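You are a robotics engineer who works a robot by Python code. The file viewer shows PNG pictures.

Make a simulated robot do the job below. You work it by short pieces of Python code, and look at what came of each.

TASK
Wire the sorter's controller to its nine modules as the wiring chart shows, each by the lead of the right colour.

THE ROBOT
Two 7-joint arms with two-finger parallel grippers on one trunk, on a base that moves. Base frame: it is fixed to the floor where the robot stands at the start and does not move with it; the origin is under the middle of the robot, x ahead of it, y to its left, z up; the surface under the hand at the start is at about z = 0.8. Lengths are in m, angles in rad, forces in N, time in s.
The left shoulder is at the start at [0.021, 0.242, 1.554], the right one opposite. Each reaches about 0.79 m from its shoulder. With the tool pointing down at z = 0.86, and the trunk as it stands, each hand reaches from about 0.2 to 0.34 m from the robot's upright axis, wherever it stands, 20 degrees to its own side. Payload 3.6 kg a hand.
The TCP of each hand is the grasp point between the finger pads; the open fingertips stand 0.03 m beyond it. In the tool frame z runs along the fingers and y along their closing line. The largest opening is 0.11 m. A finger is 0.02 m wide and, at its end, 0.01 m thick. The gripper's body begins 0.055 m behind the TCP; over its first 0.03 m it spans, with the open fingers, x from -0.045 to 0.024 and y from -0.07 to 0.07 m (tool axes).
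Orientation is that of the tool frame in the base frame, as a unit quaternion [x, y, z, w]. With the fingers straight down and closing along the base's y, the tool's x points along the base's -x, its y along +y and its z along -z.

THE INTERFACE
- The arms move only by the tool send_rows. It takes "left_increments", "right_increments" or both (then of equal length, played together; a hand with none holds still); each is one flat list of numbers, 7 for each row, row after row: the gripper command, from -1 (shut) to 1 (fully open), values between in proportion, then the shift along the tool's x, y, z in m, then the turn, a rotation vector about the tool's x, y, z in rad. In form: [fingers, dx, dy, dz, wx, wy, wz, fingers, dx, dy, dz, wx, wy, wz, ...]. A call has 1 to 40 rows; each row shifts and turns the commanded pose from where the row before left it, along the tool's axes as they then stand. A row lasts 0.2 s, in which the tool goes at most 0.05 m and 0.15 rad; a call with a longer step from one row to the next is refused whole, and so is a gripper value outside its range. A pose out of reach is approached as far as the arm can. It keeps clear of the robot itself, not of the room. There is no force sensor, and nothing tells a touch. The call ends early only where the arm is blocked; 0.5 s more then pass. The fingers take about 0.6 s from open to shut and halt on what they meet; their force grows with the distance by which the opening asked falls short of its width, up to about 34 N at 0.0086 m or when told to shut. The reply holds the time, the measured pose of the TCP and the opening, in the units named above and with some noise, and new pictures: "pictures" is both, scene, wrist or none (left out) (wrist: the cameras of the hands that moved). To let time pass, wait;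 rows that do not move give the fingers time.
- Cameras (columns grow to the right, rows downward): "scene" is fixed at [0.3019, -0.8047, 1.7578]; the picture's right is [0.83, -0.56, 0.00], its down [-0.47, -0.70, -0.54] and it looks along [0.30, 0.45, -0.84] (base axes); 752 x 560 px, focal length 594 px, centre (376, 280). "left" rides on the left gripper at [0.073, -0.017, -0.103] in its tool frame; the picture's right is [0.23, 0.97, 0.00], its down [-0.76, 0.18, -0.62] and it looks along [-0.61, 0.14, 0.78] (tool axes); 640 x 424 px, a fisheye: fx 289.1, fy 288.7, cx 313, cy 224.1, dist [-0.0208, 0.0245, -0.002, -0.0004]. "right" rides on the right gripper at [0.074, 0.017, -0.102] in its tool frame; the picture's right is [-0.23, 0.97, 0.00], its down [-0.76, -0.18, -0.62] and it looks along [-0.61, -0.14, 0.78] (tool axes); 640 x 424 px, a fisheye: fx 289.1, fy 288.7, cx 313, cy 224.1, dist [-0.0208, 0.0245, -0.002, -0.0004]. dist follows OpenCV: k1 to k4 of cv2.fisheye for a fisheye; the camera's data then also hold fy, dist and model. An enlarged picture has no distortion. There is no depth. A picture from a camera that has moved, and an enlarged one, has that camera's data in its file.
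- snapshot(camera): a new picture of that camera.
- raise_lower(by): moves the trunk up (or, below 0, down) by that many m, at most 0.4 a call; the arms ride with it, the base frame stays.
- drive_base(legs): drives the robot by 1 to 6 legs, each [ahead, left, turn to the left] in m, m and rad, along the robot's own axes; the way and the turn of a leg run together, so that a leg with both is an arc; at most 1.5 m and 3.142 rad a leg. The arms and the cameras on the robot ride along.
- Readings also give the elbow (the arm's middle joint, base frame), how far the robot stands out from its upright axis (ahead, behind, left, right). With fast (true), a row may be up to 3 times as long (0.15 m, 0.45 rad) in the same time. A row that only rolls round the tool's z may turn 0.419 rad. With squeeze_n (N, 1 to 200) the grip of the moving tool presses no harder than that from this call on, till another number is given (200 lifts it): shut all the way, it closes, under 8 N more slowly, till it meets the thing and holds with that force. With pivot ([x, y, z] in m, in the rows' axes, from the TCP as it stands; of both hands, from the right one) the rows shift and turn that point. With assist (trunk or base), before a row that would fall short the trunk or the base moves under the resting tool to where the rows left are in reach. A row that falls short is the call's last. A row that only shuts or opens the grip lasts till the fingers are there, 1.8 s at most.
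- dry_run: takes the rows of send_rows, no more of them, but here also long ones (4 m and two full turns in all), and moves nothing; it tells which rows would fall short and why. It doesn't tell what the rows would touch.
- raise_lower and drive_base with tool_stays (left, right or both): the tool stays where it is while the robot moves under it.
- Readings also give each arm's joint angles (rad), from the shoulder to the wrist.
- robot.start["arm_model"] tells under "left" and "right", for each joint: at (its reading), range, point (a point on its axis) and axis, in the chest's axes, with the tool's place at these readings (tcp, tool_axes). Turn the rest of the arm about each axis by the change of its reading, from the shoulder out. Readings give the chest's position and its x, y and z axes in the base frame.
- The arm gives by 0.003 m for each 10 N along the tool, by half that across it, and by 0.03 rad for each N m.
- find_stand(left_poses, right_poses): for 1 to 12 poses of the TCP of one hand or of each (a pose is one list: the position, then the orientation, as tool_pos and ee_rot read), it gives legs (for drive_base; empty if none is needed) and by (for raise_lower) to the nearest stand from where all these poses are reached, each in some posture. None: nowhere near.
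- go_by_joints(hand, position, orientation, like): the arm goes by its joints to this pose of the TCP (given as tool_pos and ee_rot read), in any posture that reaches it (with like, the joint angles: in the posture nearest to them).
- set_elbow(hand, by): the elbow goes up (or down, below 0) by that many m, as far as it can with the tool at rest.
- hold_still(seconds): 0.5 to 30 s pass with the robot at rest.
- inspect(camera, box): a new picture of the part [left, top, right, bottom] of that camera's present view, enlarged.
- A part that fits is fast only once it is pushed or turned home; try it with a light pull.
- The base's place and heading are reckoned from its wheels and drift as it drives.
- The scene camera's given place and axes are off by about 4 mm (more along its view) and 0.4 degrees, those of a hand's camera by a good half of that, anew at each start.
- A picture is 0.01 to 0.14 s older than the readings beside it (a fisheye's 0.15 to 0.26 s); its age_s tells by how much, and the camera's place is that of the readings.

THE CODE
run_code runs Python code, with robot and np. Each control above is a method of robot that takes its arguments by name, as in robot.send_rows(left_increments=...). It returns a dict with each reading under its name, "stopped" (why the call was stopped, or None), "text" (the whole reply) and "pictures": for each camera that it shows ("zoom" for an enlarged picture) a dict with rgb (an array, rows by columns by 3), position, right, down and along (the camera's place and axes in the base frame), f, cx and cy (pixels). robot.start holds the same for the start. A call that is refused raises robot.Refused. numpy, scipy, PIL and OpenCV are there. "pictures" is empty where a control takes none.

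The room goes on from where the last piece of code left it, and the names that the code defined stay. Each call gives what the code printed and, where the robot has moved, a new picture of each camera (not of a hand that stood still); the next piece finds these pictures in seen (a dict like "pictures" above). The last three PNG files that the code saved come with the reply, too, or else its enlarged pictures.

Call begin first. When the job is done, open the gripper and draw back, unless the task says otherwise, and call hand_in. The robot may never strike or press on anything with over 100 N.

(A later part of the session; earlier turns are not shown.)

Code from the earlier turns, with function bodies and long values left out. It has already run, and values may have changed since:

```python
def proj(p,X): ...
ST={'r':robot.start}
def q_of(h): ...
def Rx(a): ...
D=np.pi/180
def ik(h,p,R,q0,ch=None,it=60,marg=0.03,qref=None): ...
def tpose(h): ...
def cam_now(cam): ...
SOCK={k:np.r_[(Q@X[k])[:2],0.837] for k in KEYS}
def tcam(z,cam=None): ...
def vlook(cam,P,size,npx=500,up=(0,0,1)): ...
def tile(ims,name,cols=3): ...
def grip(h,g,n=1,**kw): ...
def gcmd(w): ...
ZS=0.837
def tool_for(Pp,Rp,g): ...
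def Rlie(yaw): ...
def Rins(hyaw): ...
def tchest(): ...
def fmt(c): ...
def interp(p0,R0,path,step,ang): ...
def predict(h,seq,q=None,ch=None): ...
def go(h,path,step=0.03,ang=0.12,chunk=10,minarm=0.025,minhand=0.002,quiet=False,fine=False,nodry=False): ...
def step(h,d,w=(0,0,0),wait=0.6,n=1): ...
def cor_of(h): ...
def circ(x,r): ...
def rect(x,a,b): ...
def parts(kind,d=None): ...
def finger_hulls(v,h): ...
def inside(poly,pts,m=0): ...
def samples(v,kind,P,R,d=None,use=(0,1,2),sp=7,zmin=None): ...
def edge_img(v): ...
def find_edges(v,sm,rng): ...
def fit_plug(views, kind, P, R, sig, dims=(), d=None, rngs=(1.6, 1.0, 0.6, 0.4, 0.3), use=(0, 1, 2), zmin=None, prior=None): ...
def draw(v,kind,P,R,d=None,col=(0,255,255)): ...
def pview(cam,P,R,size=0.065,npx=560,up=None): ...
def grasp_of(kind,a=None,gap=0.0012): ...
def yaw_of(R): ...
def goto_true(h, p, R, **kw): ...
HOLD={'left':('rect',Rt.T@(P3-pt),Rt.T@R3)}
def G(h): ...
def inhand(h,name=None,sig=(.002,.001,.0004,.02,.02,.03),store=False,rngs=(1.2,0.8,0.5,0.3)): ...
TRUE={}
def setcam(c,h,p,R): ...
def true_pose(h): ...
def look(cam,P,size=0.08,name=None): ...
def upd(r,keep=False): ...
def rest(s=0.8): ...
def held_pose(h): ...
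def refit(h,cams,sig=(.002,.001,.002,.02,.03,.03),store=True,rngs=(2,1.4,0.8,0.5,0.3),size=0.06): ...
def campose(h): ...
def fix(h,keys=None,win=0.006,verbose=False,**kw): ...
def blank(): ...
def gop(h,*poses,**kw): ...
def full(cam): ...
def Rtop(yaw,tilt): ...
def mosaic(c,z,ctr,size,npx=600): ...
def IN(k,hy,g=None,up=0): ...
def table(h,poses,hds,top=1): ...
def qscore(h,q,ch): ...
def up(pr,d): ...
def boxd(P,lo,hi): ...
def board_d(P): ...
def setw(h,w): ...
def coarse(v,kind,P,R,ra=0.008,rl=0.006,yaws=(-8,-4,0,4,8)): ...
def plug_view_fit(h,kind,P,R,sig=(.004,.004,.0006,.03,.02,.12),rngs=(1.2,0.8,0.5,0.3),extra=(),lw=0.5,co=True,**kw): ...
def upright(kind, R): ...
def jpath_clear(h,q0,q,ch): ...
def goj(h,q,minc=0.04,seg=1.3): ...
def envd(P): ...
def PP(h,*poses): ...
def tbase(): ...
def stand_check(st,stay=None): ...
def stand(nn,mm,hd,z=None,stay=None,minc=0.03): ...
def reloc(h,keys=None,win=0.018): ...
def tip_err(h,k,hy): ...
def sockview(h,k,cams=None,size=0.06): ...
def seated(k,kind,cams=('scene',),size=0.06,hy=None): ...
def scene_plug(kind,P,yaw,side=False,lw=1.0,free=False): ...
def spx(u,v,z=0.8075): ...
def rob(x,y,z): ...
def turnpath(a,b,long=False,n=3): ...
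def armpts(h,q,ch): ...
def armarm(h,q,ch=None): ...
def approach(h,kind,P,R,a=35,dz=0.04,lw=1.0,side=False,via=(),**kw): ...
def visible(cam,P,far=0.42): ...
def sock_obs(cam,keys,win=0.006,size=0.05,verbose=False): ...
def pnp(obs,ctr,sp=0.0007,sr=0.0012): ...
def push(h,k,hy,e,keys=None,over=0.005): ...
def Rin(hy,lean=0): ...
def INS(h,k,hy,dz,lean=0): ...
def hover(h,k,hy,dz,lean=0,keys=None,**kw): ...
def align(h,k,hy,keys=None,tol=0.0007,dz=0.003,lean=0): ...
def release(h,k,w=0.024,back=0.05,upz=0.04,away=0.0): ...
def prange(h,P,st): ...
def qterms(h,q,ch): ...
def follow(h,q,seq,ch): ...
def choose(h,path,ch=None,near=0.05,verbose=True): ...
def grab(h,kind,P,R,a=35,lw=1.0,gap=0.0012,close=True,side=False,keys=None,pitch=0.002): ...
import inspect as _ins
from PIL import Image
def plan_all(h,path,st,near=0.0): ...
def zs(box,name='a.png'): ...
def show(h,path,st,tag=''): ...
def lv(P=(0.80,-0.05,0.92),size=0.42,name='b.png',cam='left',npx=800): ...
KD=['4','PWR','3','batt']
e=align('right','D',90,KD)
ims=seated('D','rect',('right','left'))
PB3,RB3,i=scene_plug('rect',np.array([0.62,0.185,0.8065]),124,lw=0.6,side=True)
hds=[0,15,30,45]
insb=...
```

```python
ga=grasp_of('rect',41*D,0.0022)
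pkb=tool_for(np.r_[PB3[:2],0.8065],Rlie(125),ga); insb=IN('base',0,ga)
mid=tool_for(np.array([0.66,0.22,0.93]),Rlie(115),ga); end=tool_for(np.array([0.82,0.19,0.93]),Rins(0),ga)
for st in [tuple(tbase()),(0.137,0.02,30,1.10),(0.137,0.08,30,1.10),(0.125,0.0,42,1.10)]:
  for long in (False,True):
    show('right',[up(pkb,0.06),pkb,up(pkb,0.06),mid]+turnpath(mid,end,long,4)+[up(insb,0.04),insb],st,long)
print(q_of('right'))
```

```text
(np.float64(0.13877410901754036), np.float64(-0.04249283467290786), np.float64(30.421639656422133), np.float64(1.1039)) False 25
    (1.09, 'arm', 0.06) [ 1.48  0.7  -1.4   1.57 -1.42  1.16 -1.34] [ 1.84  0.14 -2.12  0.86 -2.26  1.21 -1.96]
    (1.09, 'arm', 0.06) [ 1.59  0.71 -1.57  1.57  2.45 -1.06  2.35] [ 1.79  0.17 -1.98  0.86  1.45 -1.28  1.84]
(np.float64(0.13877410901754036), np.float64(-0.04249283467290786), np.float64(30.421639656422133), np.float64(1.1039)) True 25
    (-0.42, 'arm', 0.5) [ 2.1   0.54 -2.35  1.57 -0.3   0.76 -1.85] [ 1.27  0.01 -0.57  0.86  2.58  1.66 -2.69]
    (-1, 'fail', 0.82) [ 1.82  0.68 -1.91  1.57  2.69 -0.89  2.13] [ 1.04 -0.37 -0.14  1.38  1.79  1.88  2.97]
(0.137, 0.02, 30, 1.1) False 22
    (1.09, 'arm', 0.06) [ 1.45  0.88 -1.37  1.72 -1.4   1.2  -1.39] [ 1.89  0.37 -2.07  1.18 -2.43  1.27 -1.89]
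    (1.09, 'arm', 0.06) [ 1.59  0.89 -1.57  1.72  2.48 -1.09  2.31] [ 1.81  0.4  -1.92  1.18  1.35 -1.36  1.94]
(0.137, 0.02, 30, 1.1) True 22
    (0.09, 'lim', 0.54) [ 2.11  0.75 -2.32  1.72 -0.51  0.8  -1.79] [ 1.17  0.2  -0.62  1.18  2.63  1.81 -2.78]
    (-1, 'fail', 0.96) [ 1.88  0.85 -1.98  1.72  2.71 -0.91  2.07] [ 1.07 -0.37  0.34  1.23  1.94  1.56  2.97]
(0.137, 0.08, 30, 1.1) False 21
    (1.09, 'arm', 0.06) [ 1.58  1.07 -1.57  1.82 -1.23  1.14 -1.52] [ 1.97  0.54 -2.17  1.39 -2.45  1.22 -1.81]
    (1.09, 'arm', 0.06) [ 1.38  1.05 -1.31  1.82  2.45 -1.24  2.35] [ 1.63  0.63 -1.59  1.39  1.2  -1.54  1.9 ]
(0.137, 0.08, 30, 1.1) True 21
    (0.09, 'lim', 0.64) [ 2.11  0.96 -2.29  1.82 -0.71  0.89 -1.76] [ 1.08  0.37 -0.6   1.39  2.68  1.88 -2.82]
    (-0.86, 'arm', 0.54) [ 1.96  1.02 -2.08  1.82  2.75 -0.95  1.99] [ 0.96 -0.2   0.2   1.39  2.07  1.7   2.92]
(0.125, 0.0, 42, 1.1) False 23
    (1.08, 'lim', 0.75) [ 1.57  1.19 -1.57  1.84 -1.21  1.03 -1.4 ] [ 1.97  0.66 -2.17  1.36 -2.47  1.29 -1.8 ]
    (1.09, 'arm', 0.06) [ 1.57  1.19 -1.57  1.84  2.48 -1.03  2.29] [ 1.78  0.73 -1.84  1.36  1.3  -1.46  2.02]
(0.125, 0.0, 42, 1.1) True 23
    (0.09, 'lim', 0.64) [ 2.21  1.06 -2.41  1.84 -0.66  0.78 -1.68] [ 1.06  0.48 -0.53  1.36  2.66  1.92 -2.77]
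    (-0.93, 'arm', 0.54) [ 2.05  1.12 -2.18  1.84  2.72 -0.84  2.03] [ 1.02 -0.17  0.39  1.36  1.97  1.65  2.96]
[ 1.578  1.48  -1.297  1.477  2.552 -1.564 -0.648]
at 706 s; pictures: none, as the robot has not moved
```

```python
p,R=tpose('right'); go('right',[(p+[-0.02,0,0.06],R),(np.array([0.72,-0.08,1.03]),R)])
setw('right',0.028)
qt,ok=ik('right',pkb[0]+[0,0,0.12],pkb[1],np.array([1.59,0.71,-1.57,1.57,2.45,-1.06,2.35]),tchest()); print(ok,np.round(qt,2),q_of('right'))
print(fmt(jpath_clear('right',q_of('right'),qt,tchest())), min(armarm('right',q_of('right')+(qt-q_of('right'))*t) for t in np.linspace(0,1,9)))
goj('right',qt)
Pq,Rq,ims=approach('right','rect',PB3,RB3,a=41,lw=0.6,side=True)
tile(ims,'a.png',cols=1)
```

```text
right err mm [-0.8  1.9  0.3] deg [0. 0. 0.] q [ 1.76  1.4  -1.25  1.96  2.39 -1.52 -0.04] {'hand': 0.182, 'arm': 0.245, 'wall': 0.19, 'body': 0.277, 'lim': 0.473, 'elbow': 1.962}
True [ 1.73  0.74 -1.56  1.66  2.49 -1.12  2.47] [ 1.759  1.403 -1.25   1.958  2.391 -1.518 -0.038]
{'hand': 0.121, 'arm': 0.172, 'wall': 0.167, 'body': 0.238, 'lim': 0.373, 'elbow': 1.657, 'tip': 0.089} 0.1127445537465651
right by joints [ 1.72  0.74 -1.53  1.66  2.48 -1.13  2.49] off 0.02 {'hand': 0.121, 'arm': 0.172, 'wall': 0.167, 'body': 0.238, 'lim': 0.373, 'elbow': 1.657, 'tip': 0.089}
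right err mm [-1.3 -0.2  0.5] deg [ 0.16  0.04 -0.13] q [ 1.55  0.72 -1.54  1.61  2.39 -1.04  2.35] {'hand': 0.051, 'arm': 0.101, 'wall': 0.188, 'body': 0.234, 'lim': 0.476, 'elbow': 1.609}
fix: no socket seen
plug [0.6202 0.1842 0.8063] yaw 125.7 pitch -0.6 roll 88.7 res 0.043
at 714 s; pictures: scene, right, a.png
```

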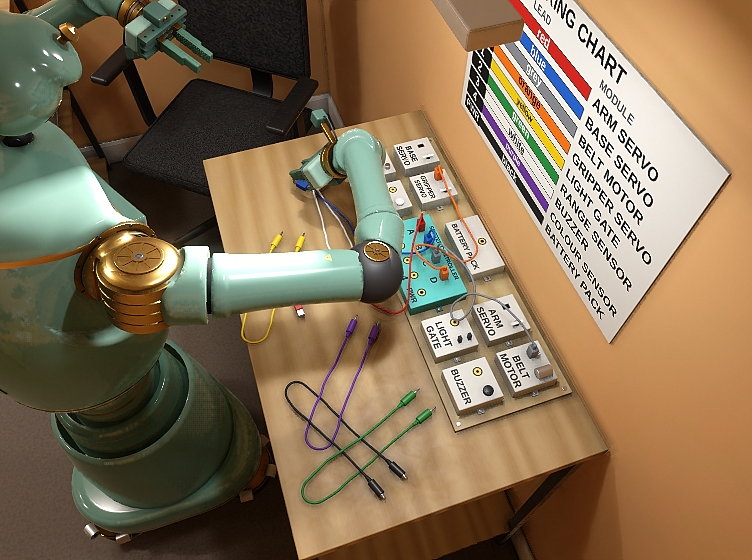

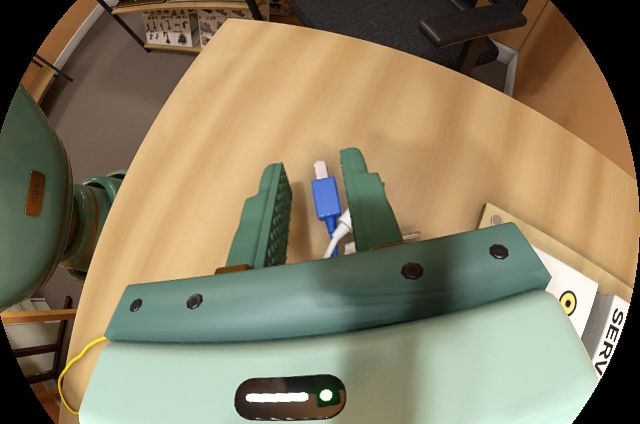

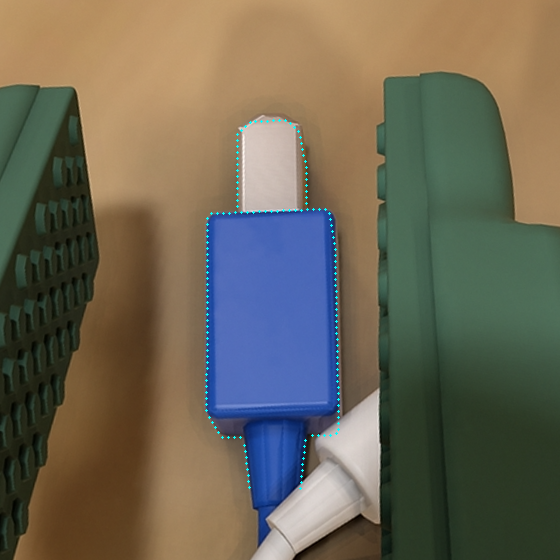

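```python
ims=grab('right','rect',Pq,Rq,a=41,lw=0.6,side=True)
tile(ims,'a.png',cols=2)
print(HOLD['right']); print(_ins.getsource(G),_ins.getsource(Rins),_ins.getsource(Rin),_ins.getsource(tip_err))
```

```text
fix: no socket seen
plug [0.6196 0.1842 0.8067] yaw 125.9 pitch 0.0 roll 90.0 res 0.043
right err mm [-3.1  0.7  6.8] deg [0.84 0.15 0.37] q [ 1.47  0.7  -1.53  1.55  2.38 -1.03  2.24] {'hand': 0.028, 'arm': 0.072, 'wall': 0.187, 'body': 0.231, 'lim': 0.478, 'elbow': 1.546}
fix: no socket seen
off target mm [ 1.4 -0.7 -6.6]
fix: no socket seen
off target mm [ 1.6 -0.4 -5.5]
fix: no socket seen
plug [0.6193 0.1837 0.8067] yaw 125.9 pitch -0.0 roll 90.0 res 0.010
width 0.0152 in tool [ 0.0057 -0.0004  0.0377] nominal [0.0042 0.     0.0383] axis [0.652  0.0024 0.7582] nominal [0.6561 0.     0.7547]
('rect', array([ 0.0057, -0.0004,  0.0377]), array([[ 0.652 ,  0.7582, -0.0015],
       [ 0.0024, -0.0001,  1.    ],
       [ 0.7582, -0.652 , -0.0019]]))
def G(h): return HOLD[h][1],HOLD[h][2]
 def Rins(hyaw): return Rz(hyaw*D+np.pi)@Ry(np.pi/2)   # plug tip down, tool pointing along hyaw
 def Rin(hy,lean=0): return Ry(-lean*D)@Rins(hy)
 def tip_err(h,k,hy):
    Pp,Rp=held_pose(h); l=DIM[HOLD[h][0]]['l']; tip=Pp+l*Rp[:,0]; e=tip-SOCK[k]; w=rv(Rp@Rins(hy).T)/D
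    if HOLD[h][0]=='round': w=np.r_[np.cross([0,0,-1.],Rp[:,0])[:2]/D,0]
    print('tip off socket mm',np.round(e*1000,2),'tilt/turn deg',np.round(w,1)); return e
at 720 s; pictures: scene, right, a.png
```

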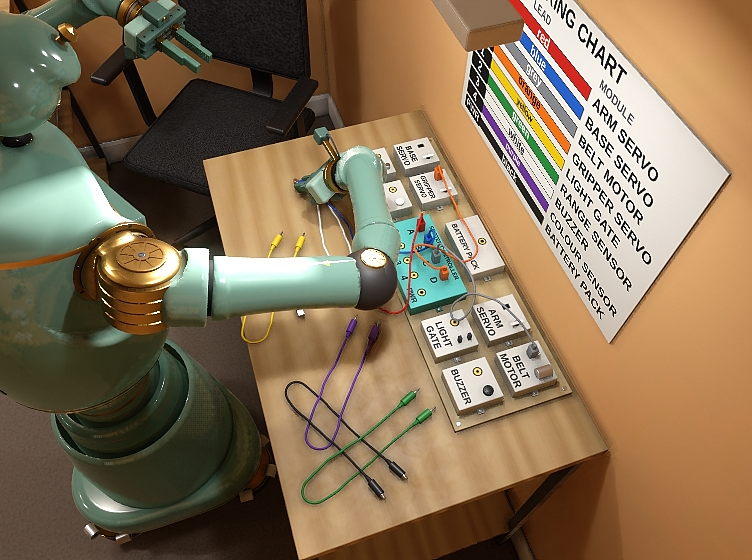

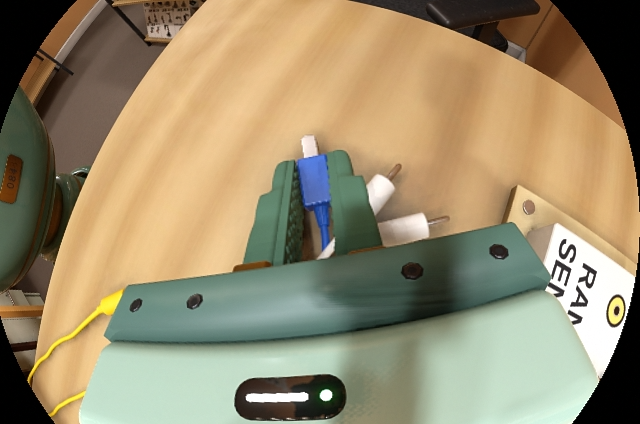

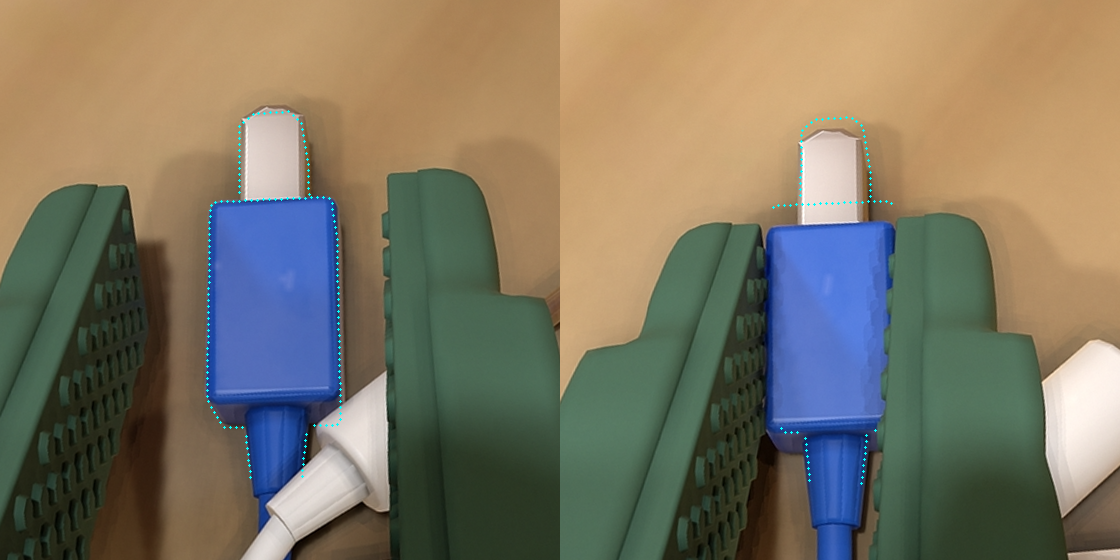

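```python
print(tpose('right')[0], ST['r']['right_width'])
step('right',[0,0,0.003]); grip('right',gcmd(0.026),2); HOLD.pop('right',None)
step('right',[0,0,0.02],n=3); rest(); fix('right')
Pq,Rq,ims=plug_view_fit('right','rect',np.array([0.6205,0.182,0.8065]),Rlie(126)@Rx(np.pi/2),sig=(.004,.0006,.004,.03,.12,.02),lw=0.6)
tile(ims,'a.png',cols=1)
```

```text
[0.6379 0.1575 0.828 ] 0.0152
fix: no socket seen
plug [0.6224 0.1809 0.8066] yaw 128.3 pitch 0.3 roll 88.1 res 0.036
at 724 s; pictures: scene, right, a.png
```

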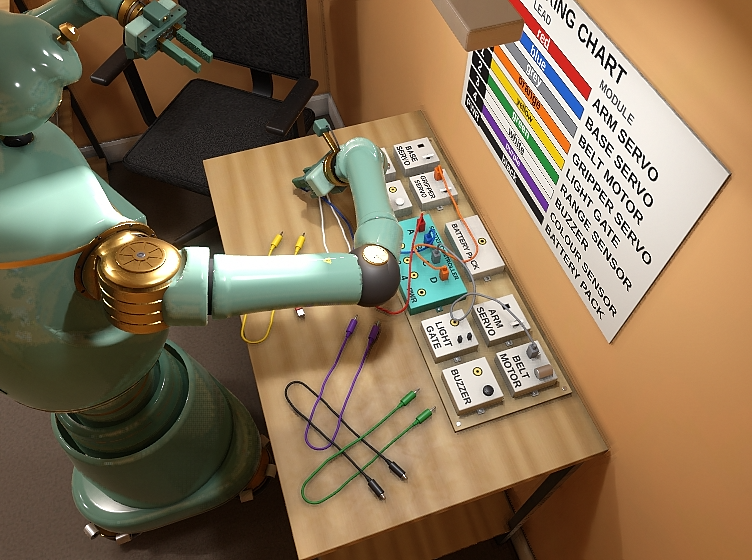

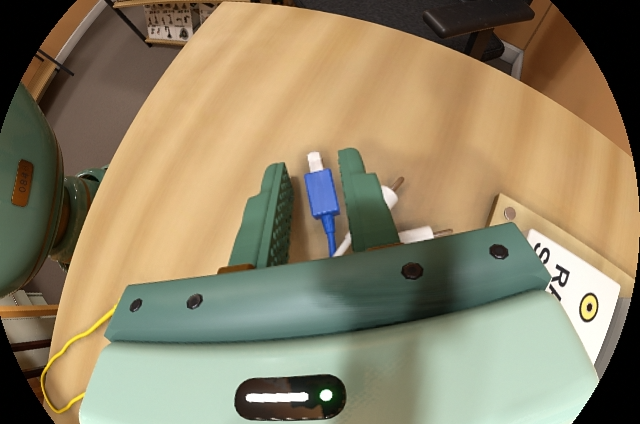

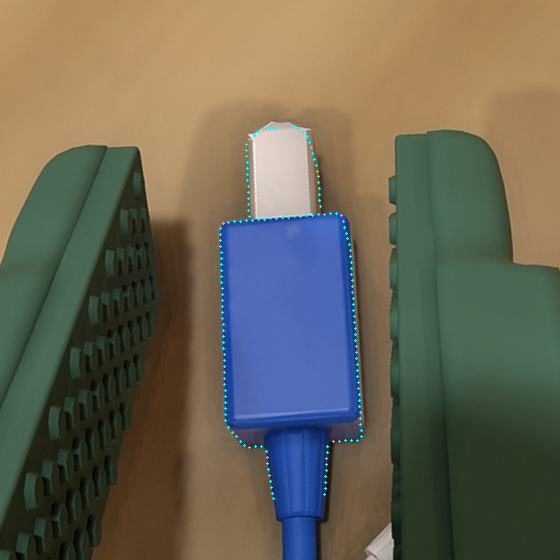

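```python
src=_ins.getsource(grab)
src=src.replace("    if np.linalg.norm(e)>0.002 or e[2]<-0.0012:","    if e[2]<-0.003:\n        step(h,[0,0,0.012],n=2); raise RuntimeError('finger landed on something')\n    if np.linalg.norm(e)>0.002 or e[2]<-0.0012:")
src=src.replace("grip(h,gcmd(0.02),1); grip(h,-1,1)","grip(h,min(GR[h],gcmd(0.02)),1); grip(h,-1,1)")
GRAB_SRC=src; exec(src)
setw('right',0.022)
print(ST['r']['right_width'])
ims=grab('right','rect',Pq,Rq,a=41,lw=0.6,side=True)
tile(ims,'a.png',cols=2)
```

```text
0.0221
fix: no socket seen
plug [0.624  0.1784 0.8067] yaw 128.6 pitch 0.0 roll 90.0 res 0.045
right err mm [0.9 0.2 0.6] deg [-0.21 -0.38 -0.16] q [ 1.46  0.68 -1.52  1.5   2.41 -1.1   2.22] {'hand': 0.02, 'arm': 0.065, 'wall': 0.177, 'body': 0.229, 'lim': 0.45, 'elbow': 1.501}
fix: no socket seen
off target mm [ 0.4 -2.4 -0.9]
fix: no socket seen
off target mm [ 1.1 -0.1  0.2]
fix: no socket seen
plug [0.6234 0.1796 0.8067] yaw 128.9 pitch 0.0 roll 90.0 res 0.015
width 0.0148 in tool [ 0.0056 -0.0004  0.0387] nominal [0.0042 0.     0.0383] axis [ 0.6598 -0.0064  0.7514] nominal [0.6561 0.     0.7547]
at 731 s; pictures: scene, right, a.png
```

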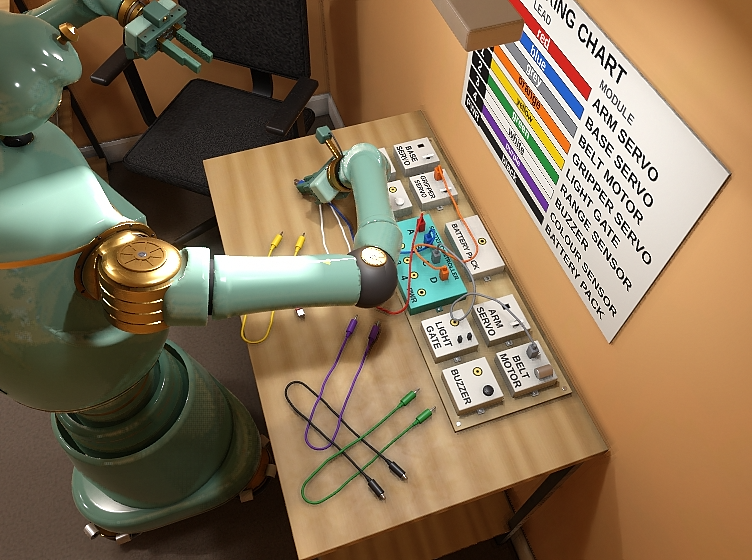

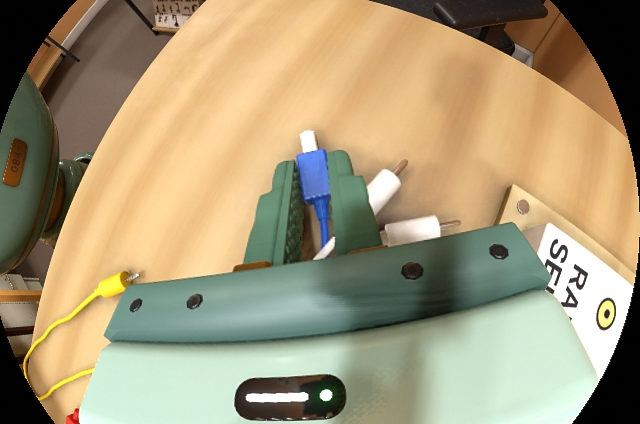

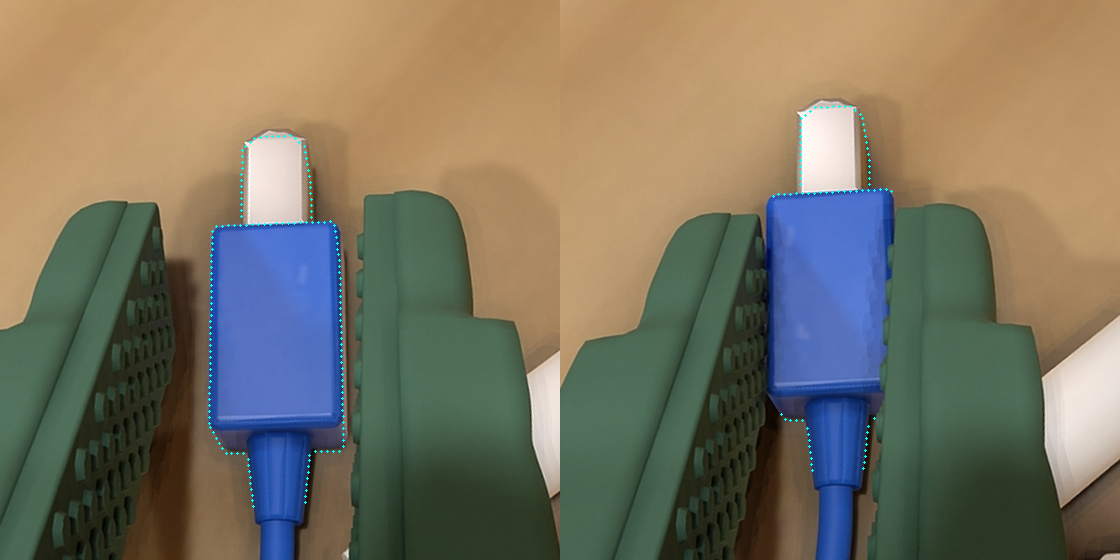

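```python
Rs=Rx(np.pi/2)
P,R=held_pose('right')
gop('right',(P+[0,0.005,0.03],R),(np.array([0.66,0.22,0.90]),Rlie(120)@Rs),step=0.02); rest(0.5); lv(P=(0.70,0.10,0.85),size=0.35,name='a.png')
gop('right',(np.array([0.73,0.22,0.96]),Rlie(115)@Rs),step=0.02); rest(); lv(P=(0.70,0.10,0.85),size=0.35,name='b.png');
```

```text
right err mm [-0.8 -0.9 -1.3] deg [-0.21  0.08  0.18] q [ 1.66  0.64 -1.54  1.46  2.44 -1.1   2.45] {'hand': 0.087, 'arm': 0.144, 'wall': 0.161, 'body': 0.227, 'lim': 0.42, 'elbow': 1.463}
right err mm [ 2.3  0.  -1.9] deg [ 0.19 -0.17  0.09] q [ 1.76  0.59 -1.48  1.21  2.57 -1.28  2.48] {'hand': 0.104, 'arm': 0.115, 'wall': 0.104, 'body': 0.222, 'lim': 0.295, 'elbow': 1.208}
at 736 s; pictures: scene, right, a.png, b.png
```

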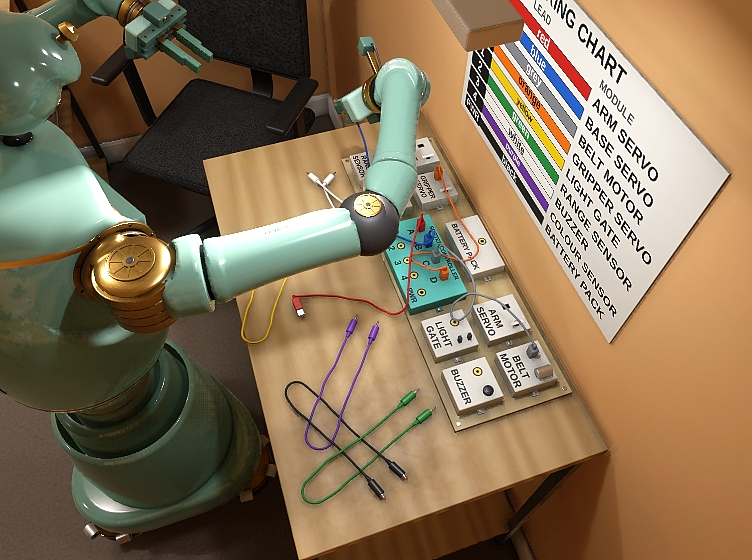

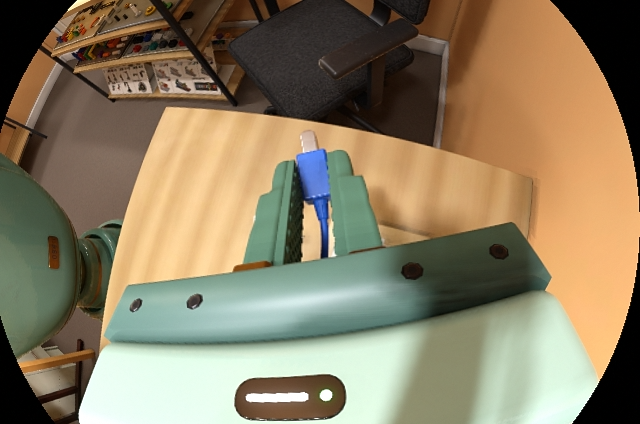

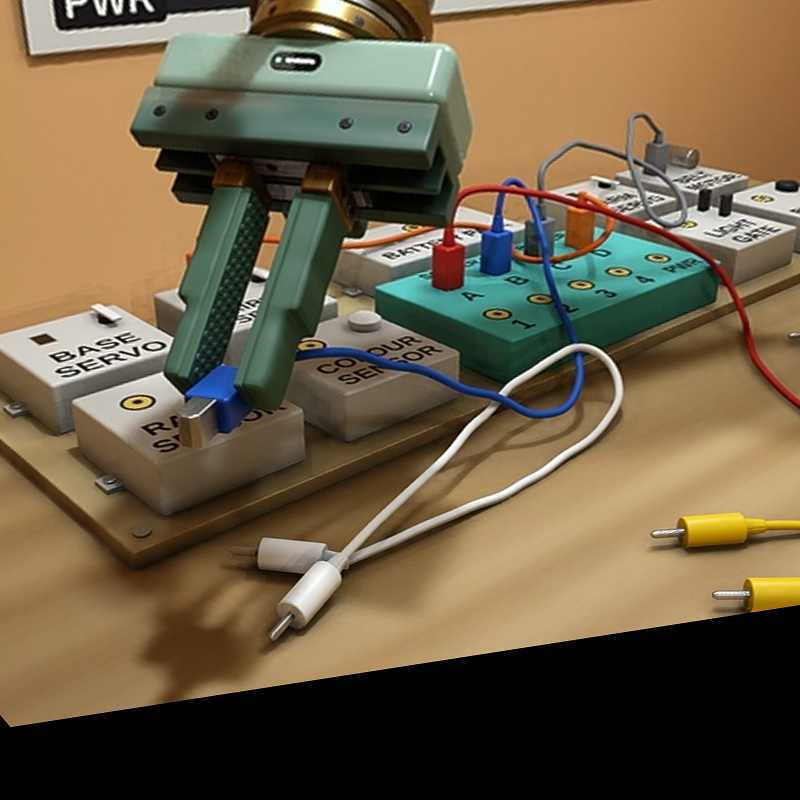

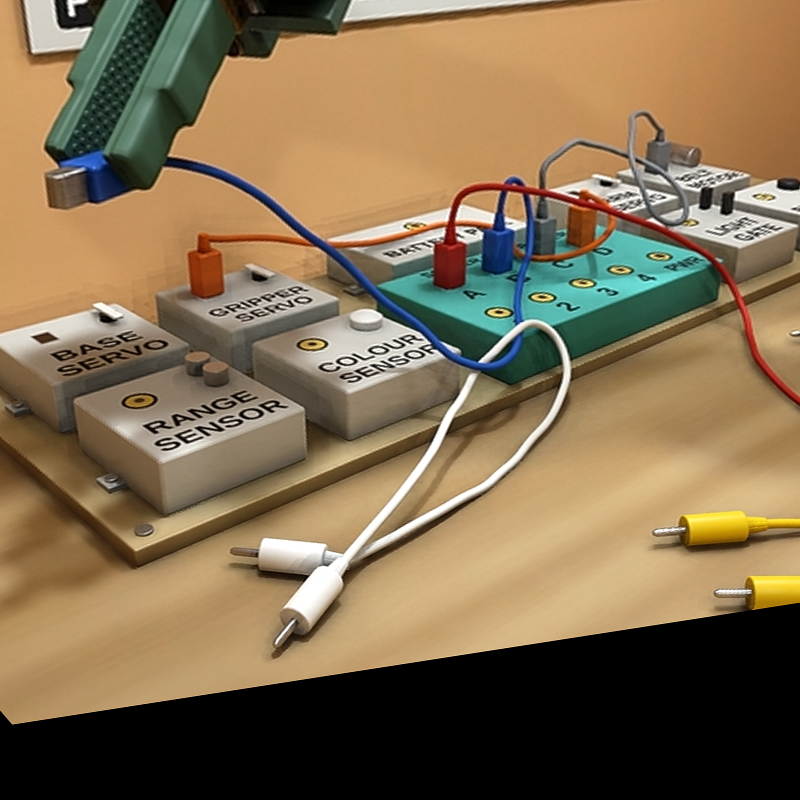

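```python
cur=tpose('right'); end=PP('right',(np.array([0.80,0.18,0.95]),Rins(-90)))[0]
print(np.round(end[1][:,2],2))
pth=turnpath(cur,end,False,4)
print(predict('right',interp(*cur,pth,.04,.15))); print(min(armarm('right',ik('right',*p_,q_of('right'),tchest())[0]) for p_ in pth))
go('right',pth); rest(); lv(P=(0.76,0.10,0.88),size=0.35,name='b.png');
```

```text
[ 0.66  0.01 -0.75]
(True, array([ 2.0844,  0.2904, -1.9147,  1.4412,  1.67  , -1.7076,  2.2566]), {'hand': 0.063, 'arm': 0.063, 'wall': 0.106, 'body': 0.187, 'lim': 0.329, 'elbow': 1.15})
0.08132734800261367
right err mm [-1.6  0.7  0.8] deg [ 0.12  0.2  -0.37] q [ 2.1   0.29 -1.92  1.45  1.69 -1.71  2.27] {'hand': 0.164, 'arm': 0.162, 'wall': 0.255, 'body': 0.187, 'lim': 0.646, 'elbow': 1.449}
at 741 s; pictures: scene, right, b.png
```

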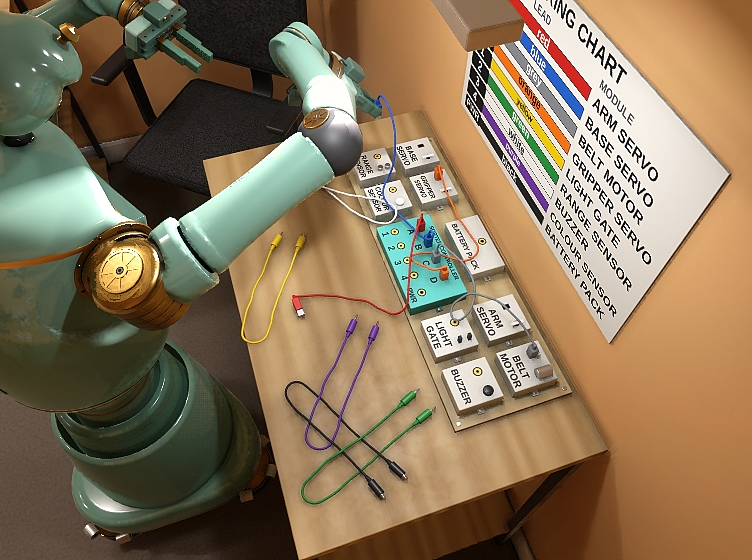

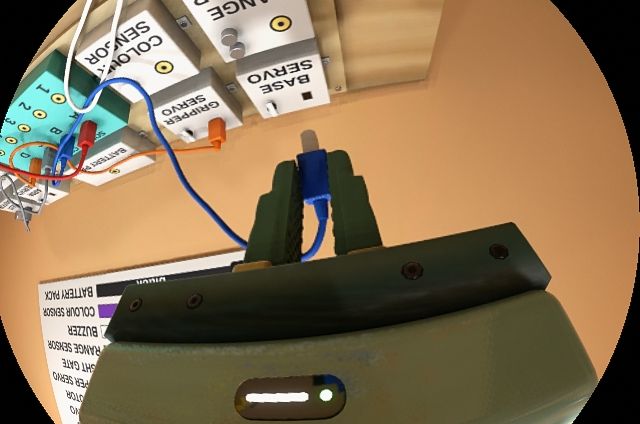

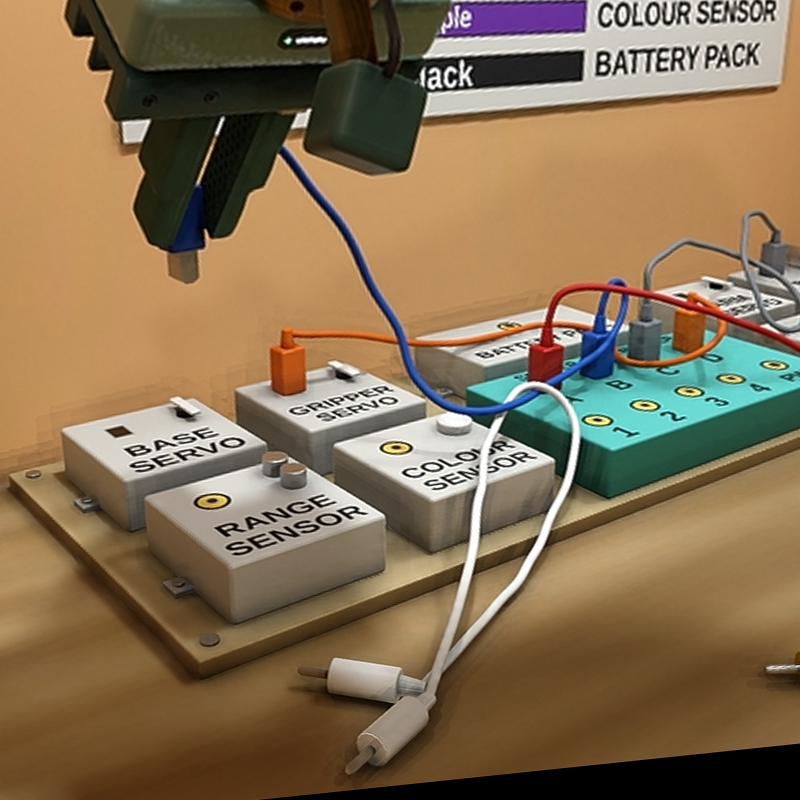

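```python
gop('right',(np.array([0.84,0.178,0.915]),Rins(-90)),(np.array([0.885,0.176,0.885]),Rins(-90)),step=0.02); rest()
fix('right',['rng','col','base'],verbose=True); fix('left',['rng','col','1','2','PWR'])
o=refit('right',['right','scene'],sig=(0.002,0.002,0.001,0.02,0.03,0.01),store=False)
tile(o,'a.png',cols=2); lv(P=(0.80,0.10,0.87),size=0.3,name='b.png');
```

```text
right err mm [ 1.2 -1.  -0.8] deg [-0.18 -0.06  0.49] q [ 1.89  0.26 -1.9   1.09  1.47 -1.45  1.94] {'hand': 0.09, 'arm': 0.16, 'wall': 0.169, 'body': 0.182, 'lim': 0.666, 'elbow': 1.089}
base 0.97 [-1.6 -0.3]; 
fix right ['base'] [ 0.5  0.4  0.7  0.1 -0.2  0. ] res 0.01
fix: no socket seen
refit: shift mm [-0.23  0.58 -0.2 ] turn deg [0.3 0.1 0. ] res 0.047 in tool [ 0.0058 -0.0006  0.0381]
at 744 s; pictures: scene, right, a.png, b.png
```

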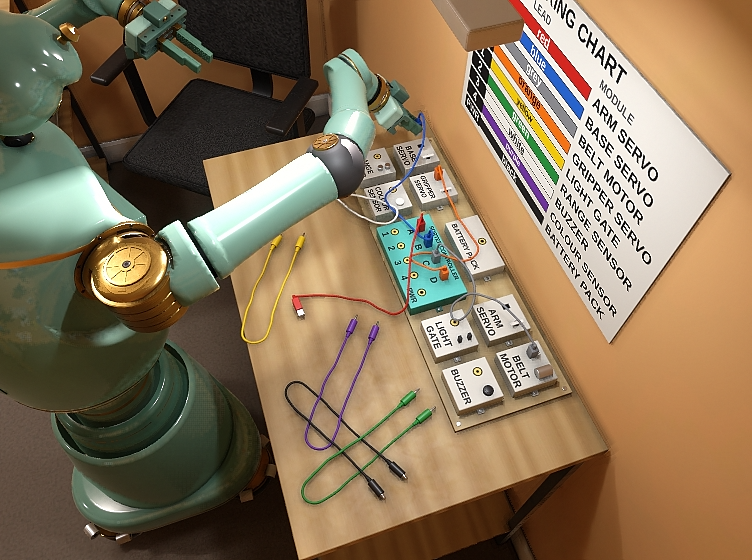

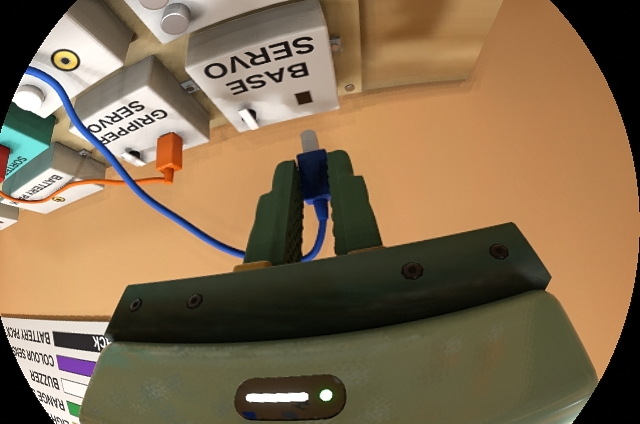

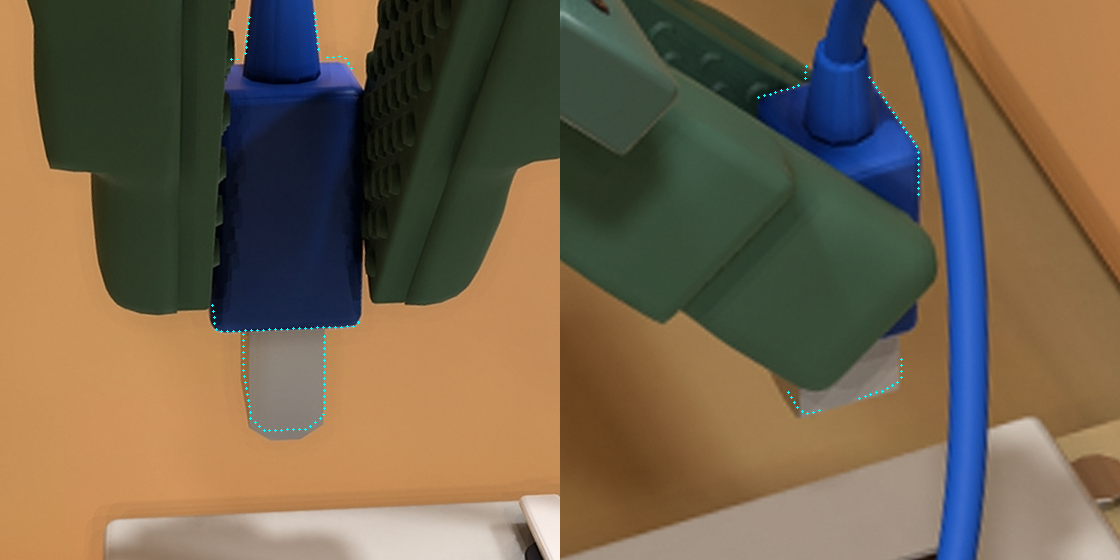

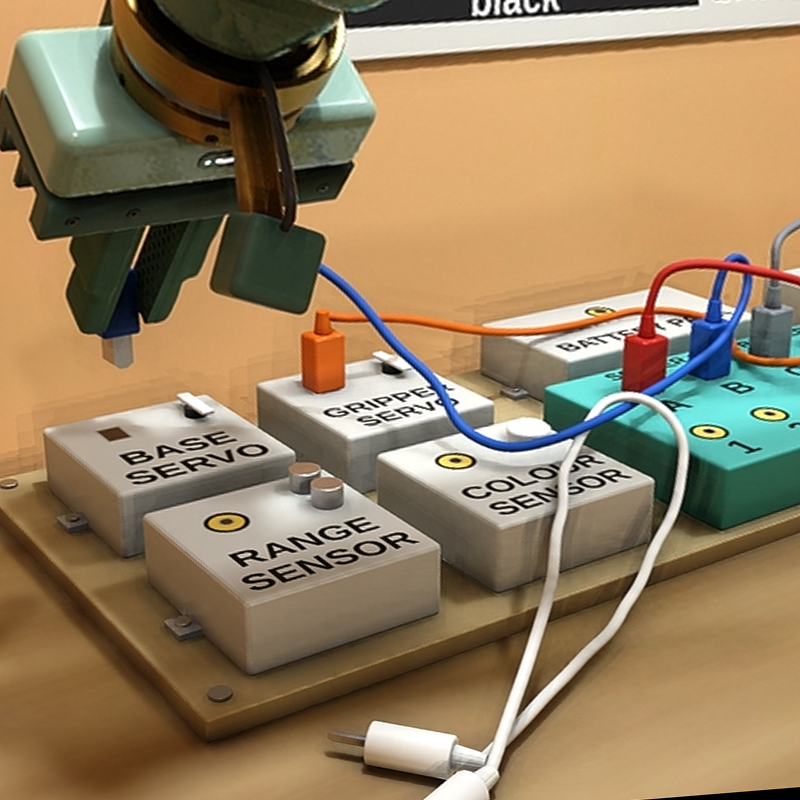

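```python
fix0=fix
AID={}
def oview(h,cam,size=0.06):
    Pp,Rp=held_pose(h); v=vlook(cam,Pp-0.003*Rp[:,0],size,560,up=-Rp[:,0])
    if cam!='scene': v['width']=ST['r'][cam+'_width']+0.001
    P,R=true_pose(h); side=np.sign((v['position']-P)@R[:,1]); fh=finger_hulls(dict(tool=(P,R),width=ST['r'][h+'_width']+0.001),h)
    v['occ']=[proj(v,f) for f in (fh[:2] if side>0 else fh[2:4])+fh[4:]]; return v
def fix(h,keys=None,**kw):
    x=fix0(h,keys,**kw)
    if h in AID and h in HOLD:
        k,cam=AID[h]; v=oview(h,cam); Pp,Rp=held_pose(h); kind=HOLD[h][0]
        Pq,Rq,_,e=fit_plug([v],kind,Pp,Rp,(.002,.002,.002,1e-4,1e-4,1e-4),rngs=(2,1.4,0.8,0.5,0.3),zmin=ZS)
        s=Pp-v['position']; s/=np.linalg.norm(s); pr=lambda a:a-s*(a@s)
        p,R=true_pose(h); r=SOCK[k]-tcam(cam_now(h),h)['position']; r/=np.linalg.norm(r)
        t=pr(r)@pr(Pq-Pp)/(pr(r)@pr(r)); TRUE[h]=(p+t*r,R)
        print('   aid: along ray %.2f mm, left over'%(t*1000),np.round(pr(Pq-Pp-t*r)*1000,2),'res %.3f'%e); AID['im']=draw(v,kind,Pq,Rq)
    return x
print(HOLD['right'][1])
o=refit('right',['right'],sig=(0.001,0.0003,0.001,0.005,0.01,0.003),store=True)
AID['right']=('base','scene')
hover('right','base',-90,0.012,keys=['base'],step=0.01)
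ims=sockview('right','base',['right','scene'])
tile(ims+[AID['im']],'a.png',cols=3)
fix0('left',['rng','col','1','2','PWR'],verbose=True)
```

```text
[ 0.0056 -0.0004  0.0387]
refit: shift mm [ 0.03 -0.06 -0.19] turn deg [-0.  0.  0.] res 0.025 in tool [ 0.0055 -0.0006  0.0387]
fix right ['base'] [-0.   2.1 -0.3  0.2  0.   0.1] res 0.01
   aid: along ray 0.07 mm, left over [-0.21 -0.22 -0.31] res 0.038
tip off socket mm [-0.46  1.28 12.15] tilt/turn deg [ 0.2 -0.  -0.2]
rng 0 None; col 0 None; 1 0 None; 2 0 None; PWR 0.25 [-1.5  4.1]; 
fix: no socket seen
at 745 s; pictures: scene, right, a.png
```

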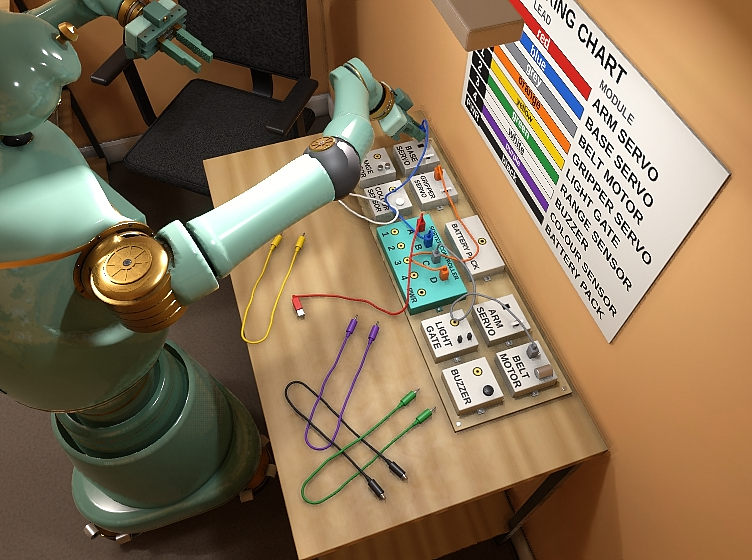

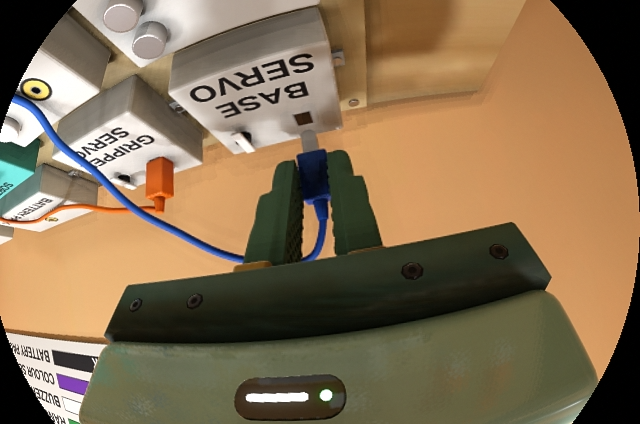

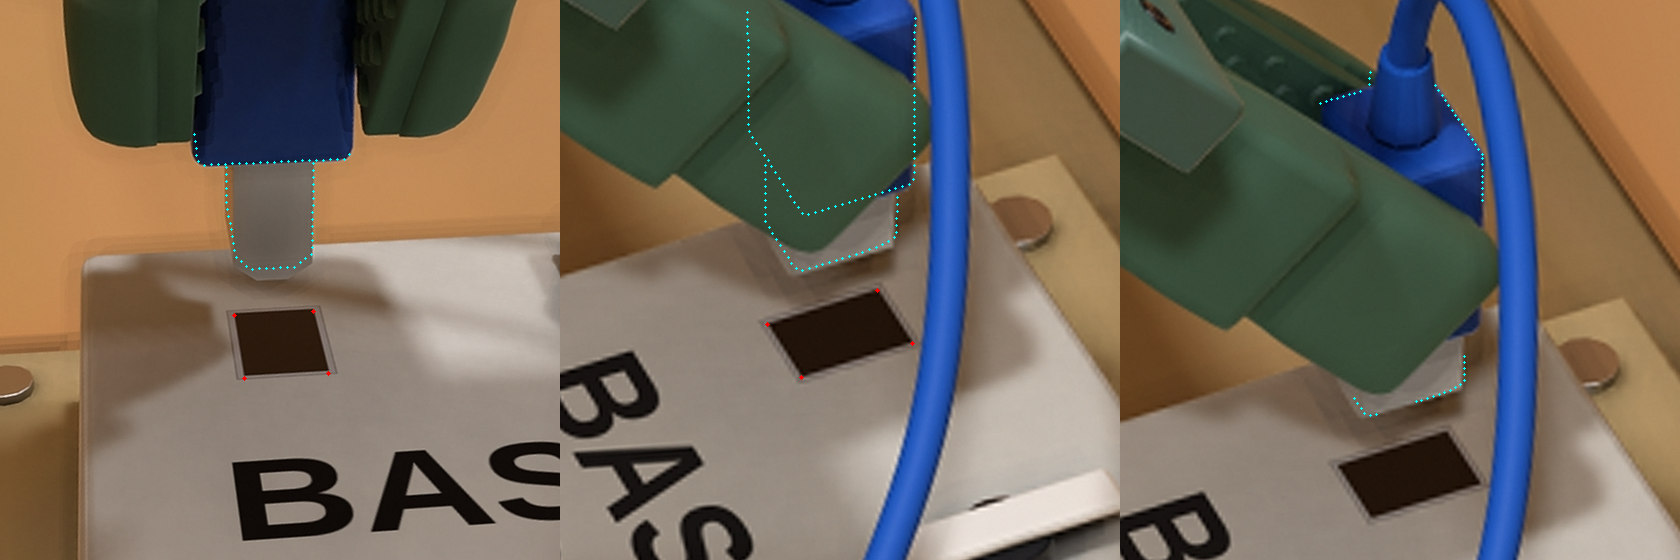

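```python
e=align('right','base',-90,['base'],dz=0.008)
p0_=tpose('right')[0]
step('right',[-e[0]*0,-e[1]*0,-0.0045-e[2]],n=5,wait=0.6)
print('moved',np.round((tpose('right')[0]-p0_)*1000,1))
v1=vlook('right',SOCK['base']+[0,0,0.008],0.06,560); v2=vlook('scene',SOCK['base']+[0,0,0.008],0.06,560)
tile([v1['rgb'],v2['rgb']],'a.png',cols=2)
a=robot.snapshot(camera='left')['pictures']['left']['rgb']; Image.fromarray(a).save('w.png'); print(tpose('left')[0],campose('left')[0],tbase())
```

```text
fix: no socket seen
   aid: along ray -0.89 mm, left over [-0.44 -0.48 -0.66] res 0.031
tip off socket mm [-0.14 -0.98  9.85] tilt/turn deg [-0.3  0.2 -0.1]
fix: no socket seen
   aid: along ray -1.65 mm, left over [0.64 0.72 0.97] res 0.030
tip off socket mm [-1.61 -1.53  7.79] tilt/turn deg [ 0.1  0.  -0. ]
fix: no socket seen
   aid: along ray -0.47 mm, left over [0.2  0.21 0.29] res 0.068
tip off socket mm [0.6  0.2  8.83] tilt/turn deg [ 0.1  0.1 -0.1]
moved [ -0.3  -2.7 -14.6]
[0.481  0.2985 1.0802] [0.4809 0.2984 1.0803] [ 0.1388 -0.0426 30.307   1.1064]
at 752 s; pictures: scene, right, a.png, w.png
```

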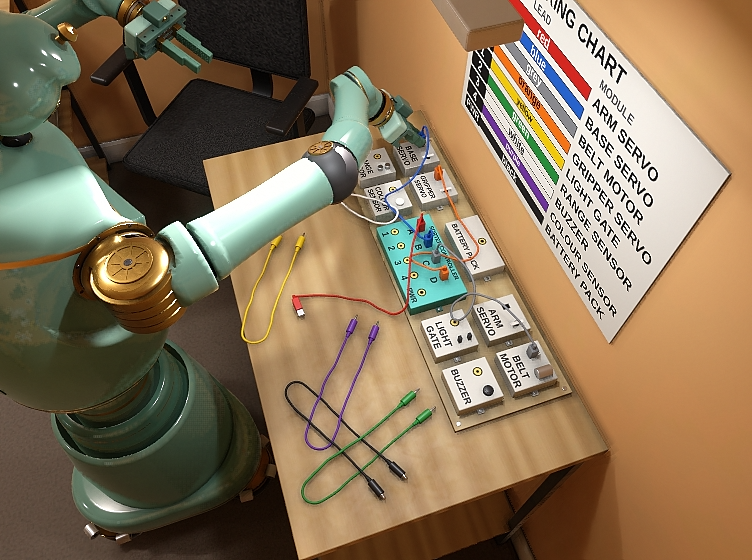

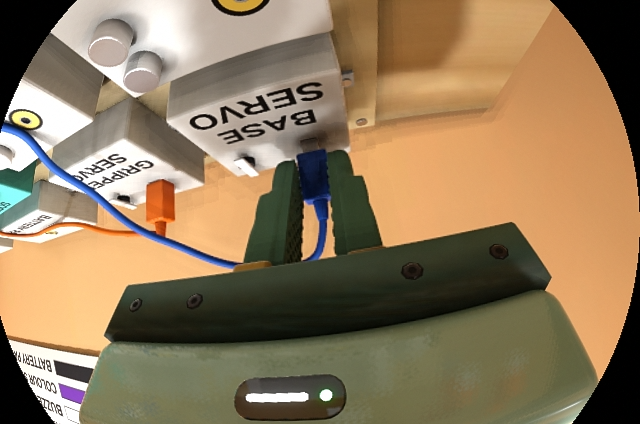

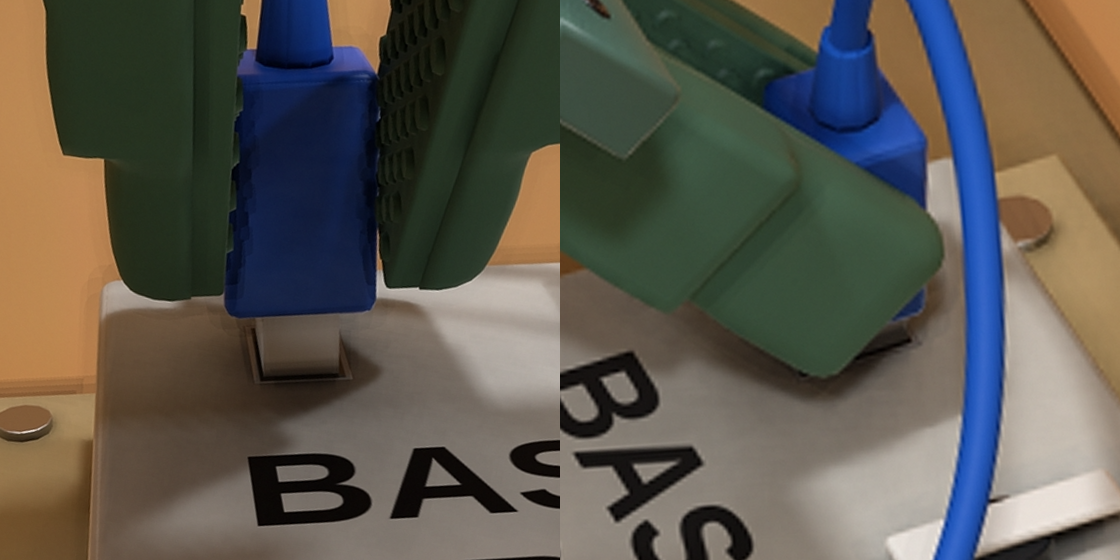

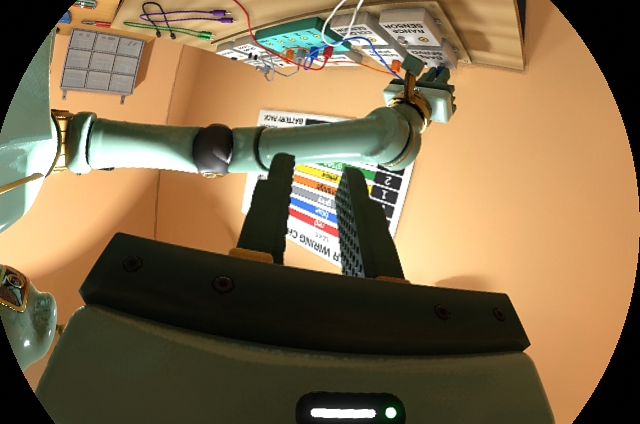

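```python
def two(k,h,size=0.06): return [vlook(h,SOCK[k]+[0,0,0.008],size,560)['rgb'],vlook('scene',SOCK[k]+[0,0,0.008],size,560)['rgb']]
AID.pop('right',None)
z0=tpose('right')[0][2]
step('right',[0,0,-0.0075],n=4,wait=0.5); print(np.round((tpose('right')[0]-p0_)*1000,1))
step('right',[0,0,-0.0055],n=3,wait=0.6); print(np.round((tpose('right')[0]-p0_)*1000,1)); ims=two('base','right')
step('right',[0,0,0.0075],n=3,wait=0.6); print(np.round((tpose('right')[0]-p0_)*1000,1)); ims+=two('base','right')
tile(ims,'a.png',cols=2)
```

```text
[ -1.   -1.9 -16.1]
[ -2.4  -1.6 -20.2]
[ -0.8  -1.7 -20.4]
at 756 s; pictures: scene, right, a.png
```

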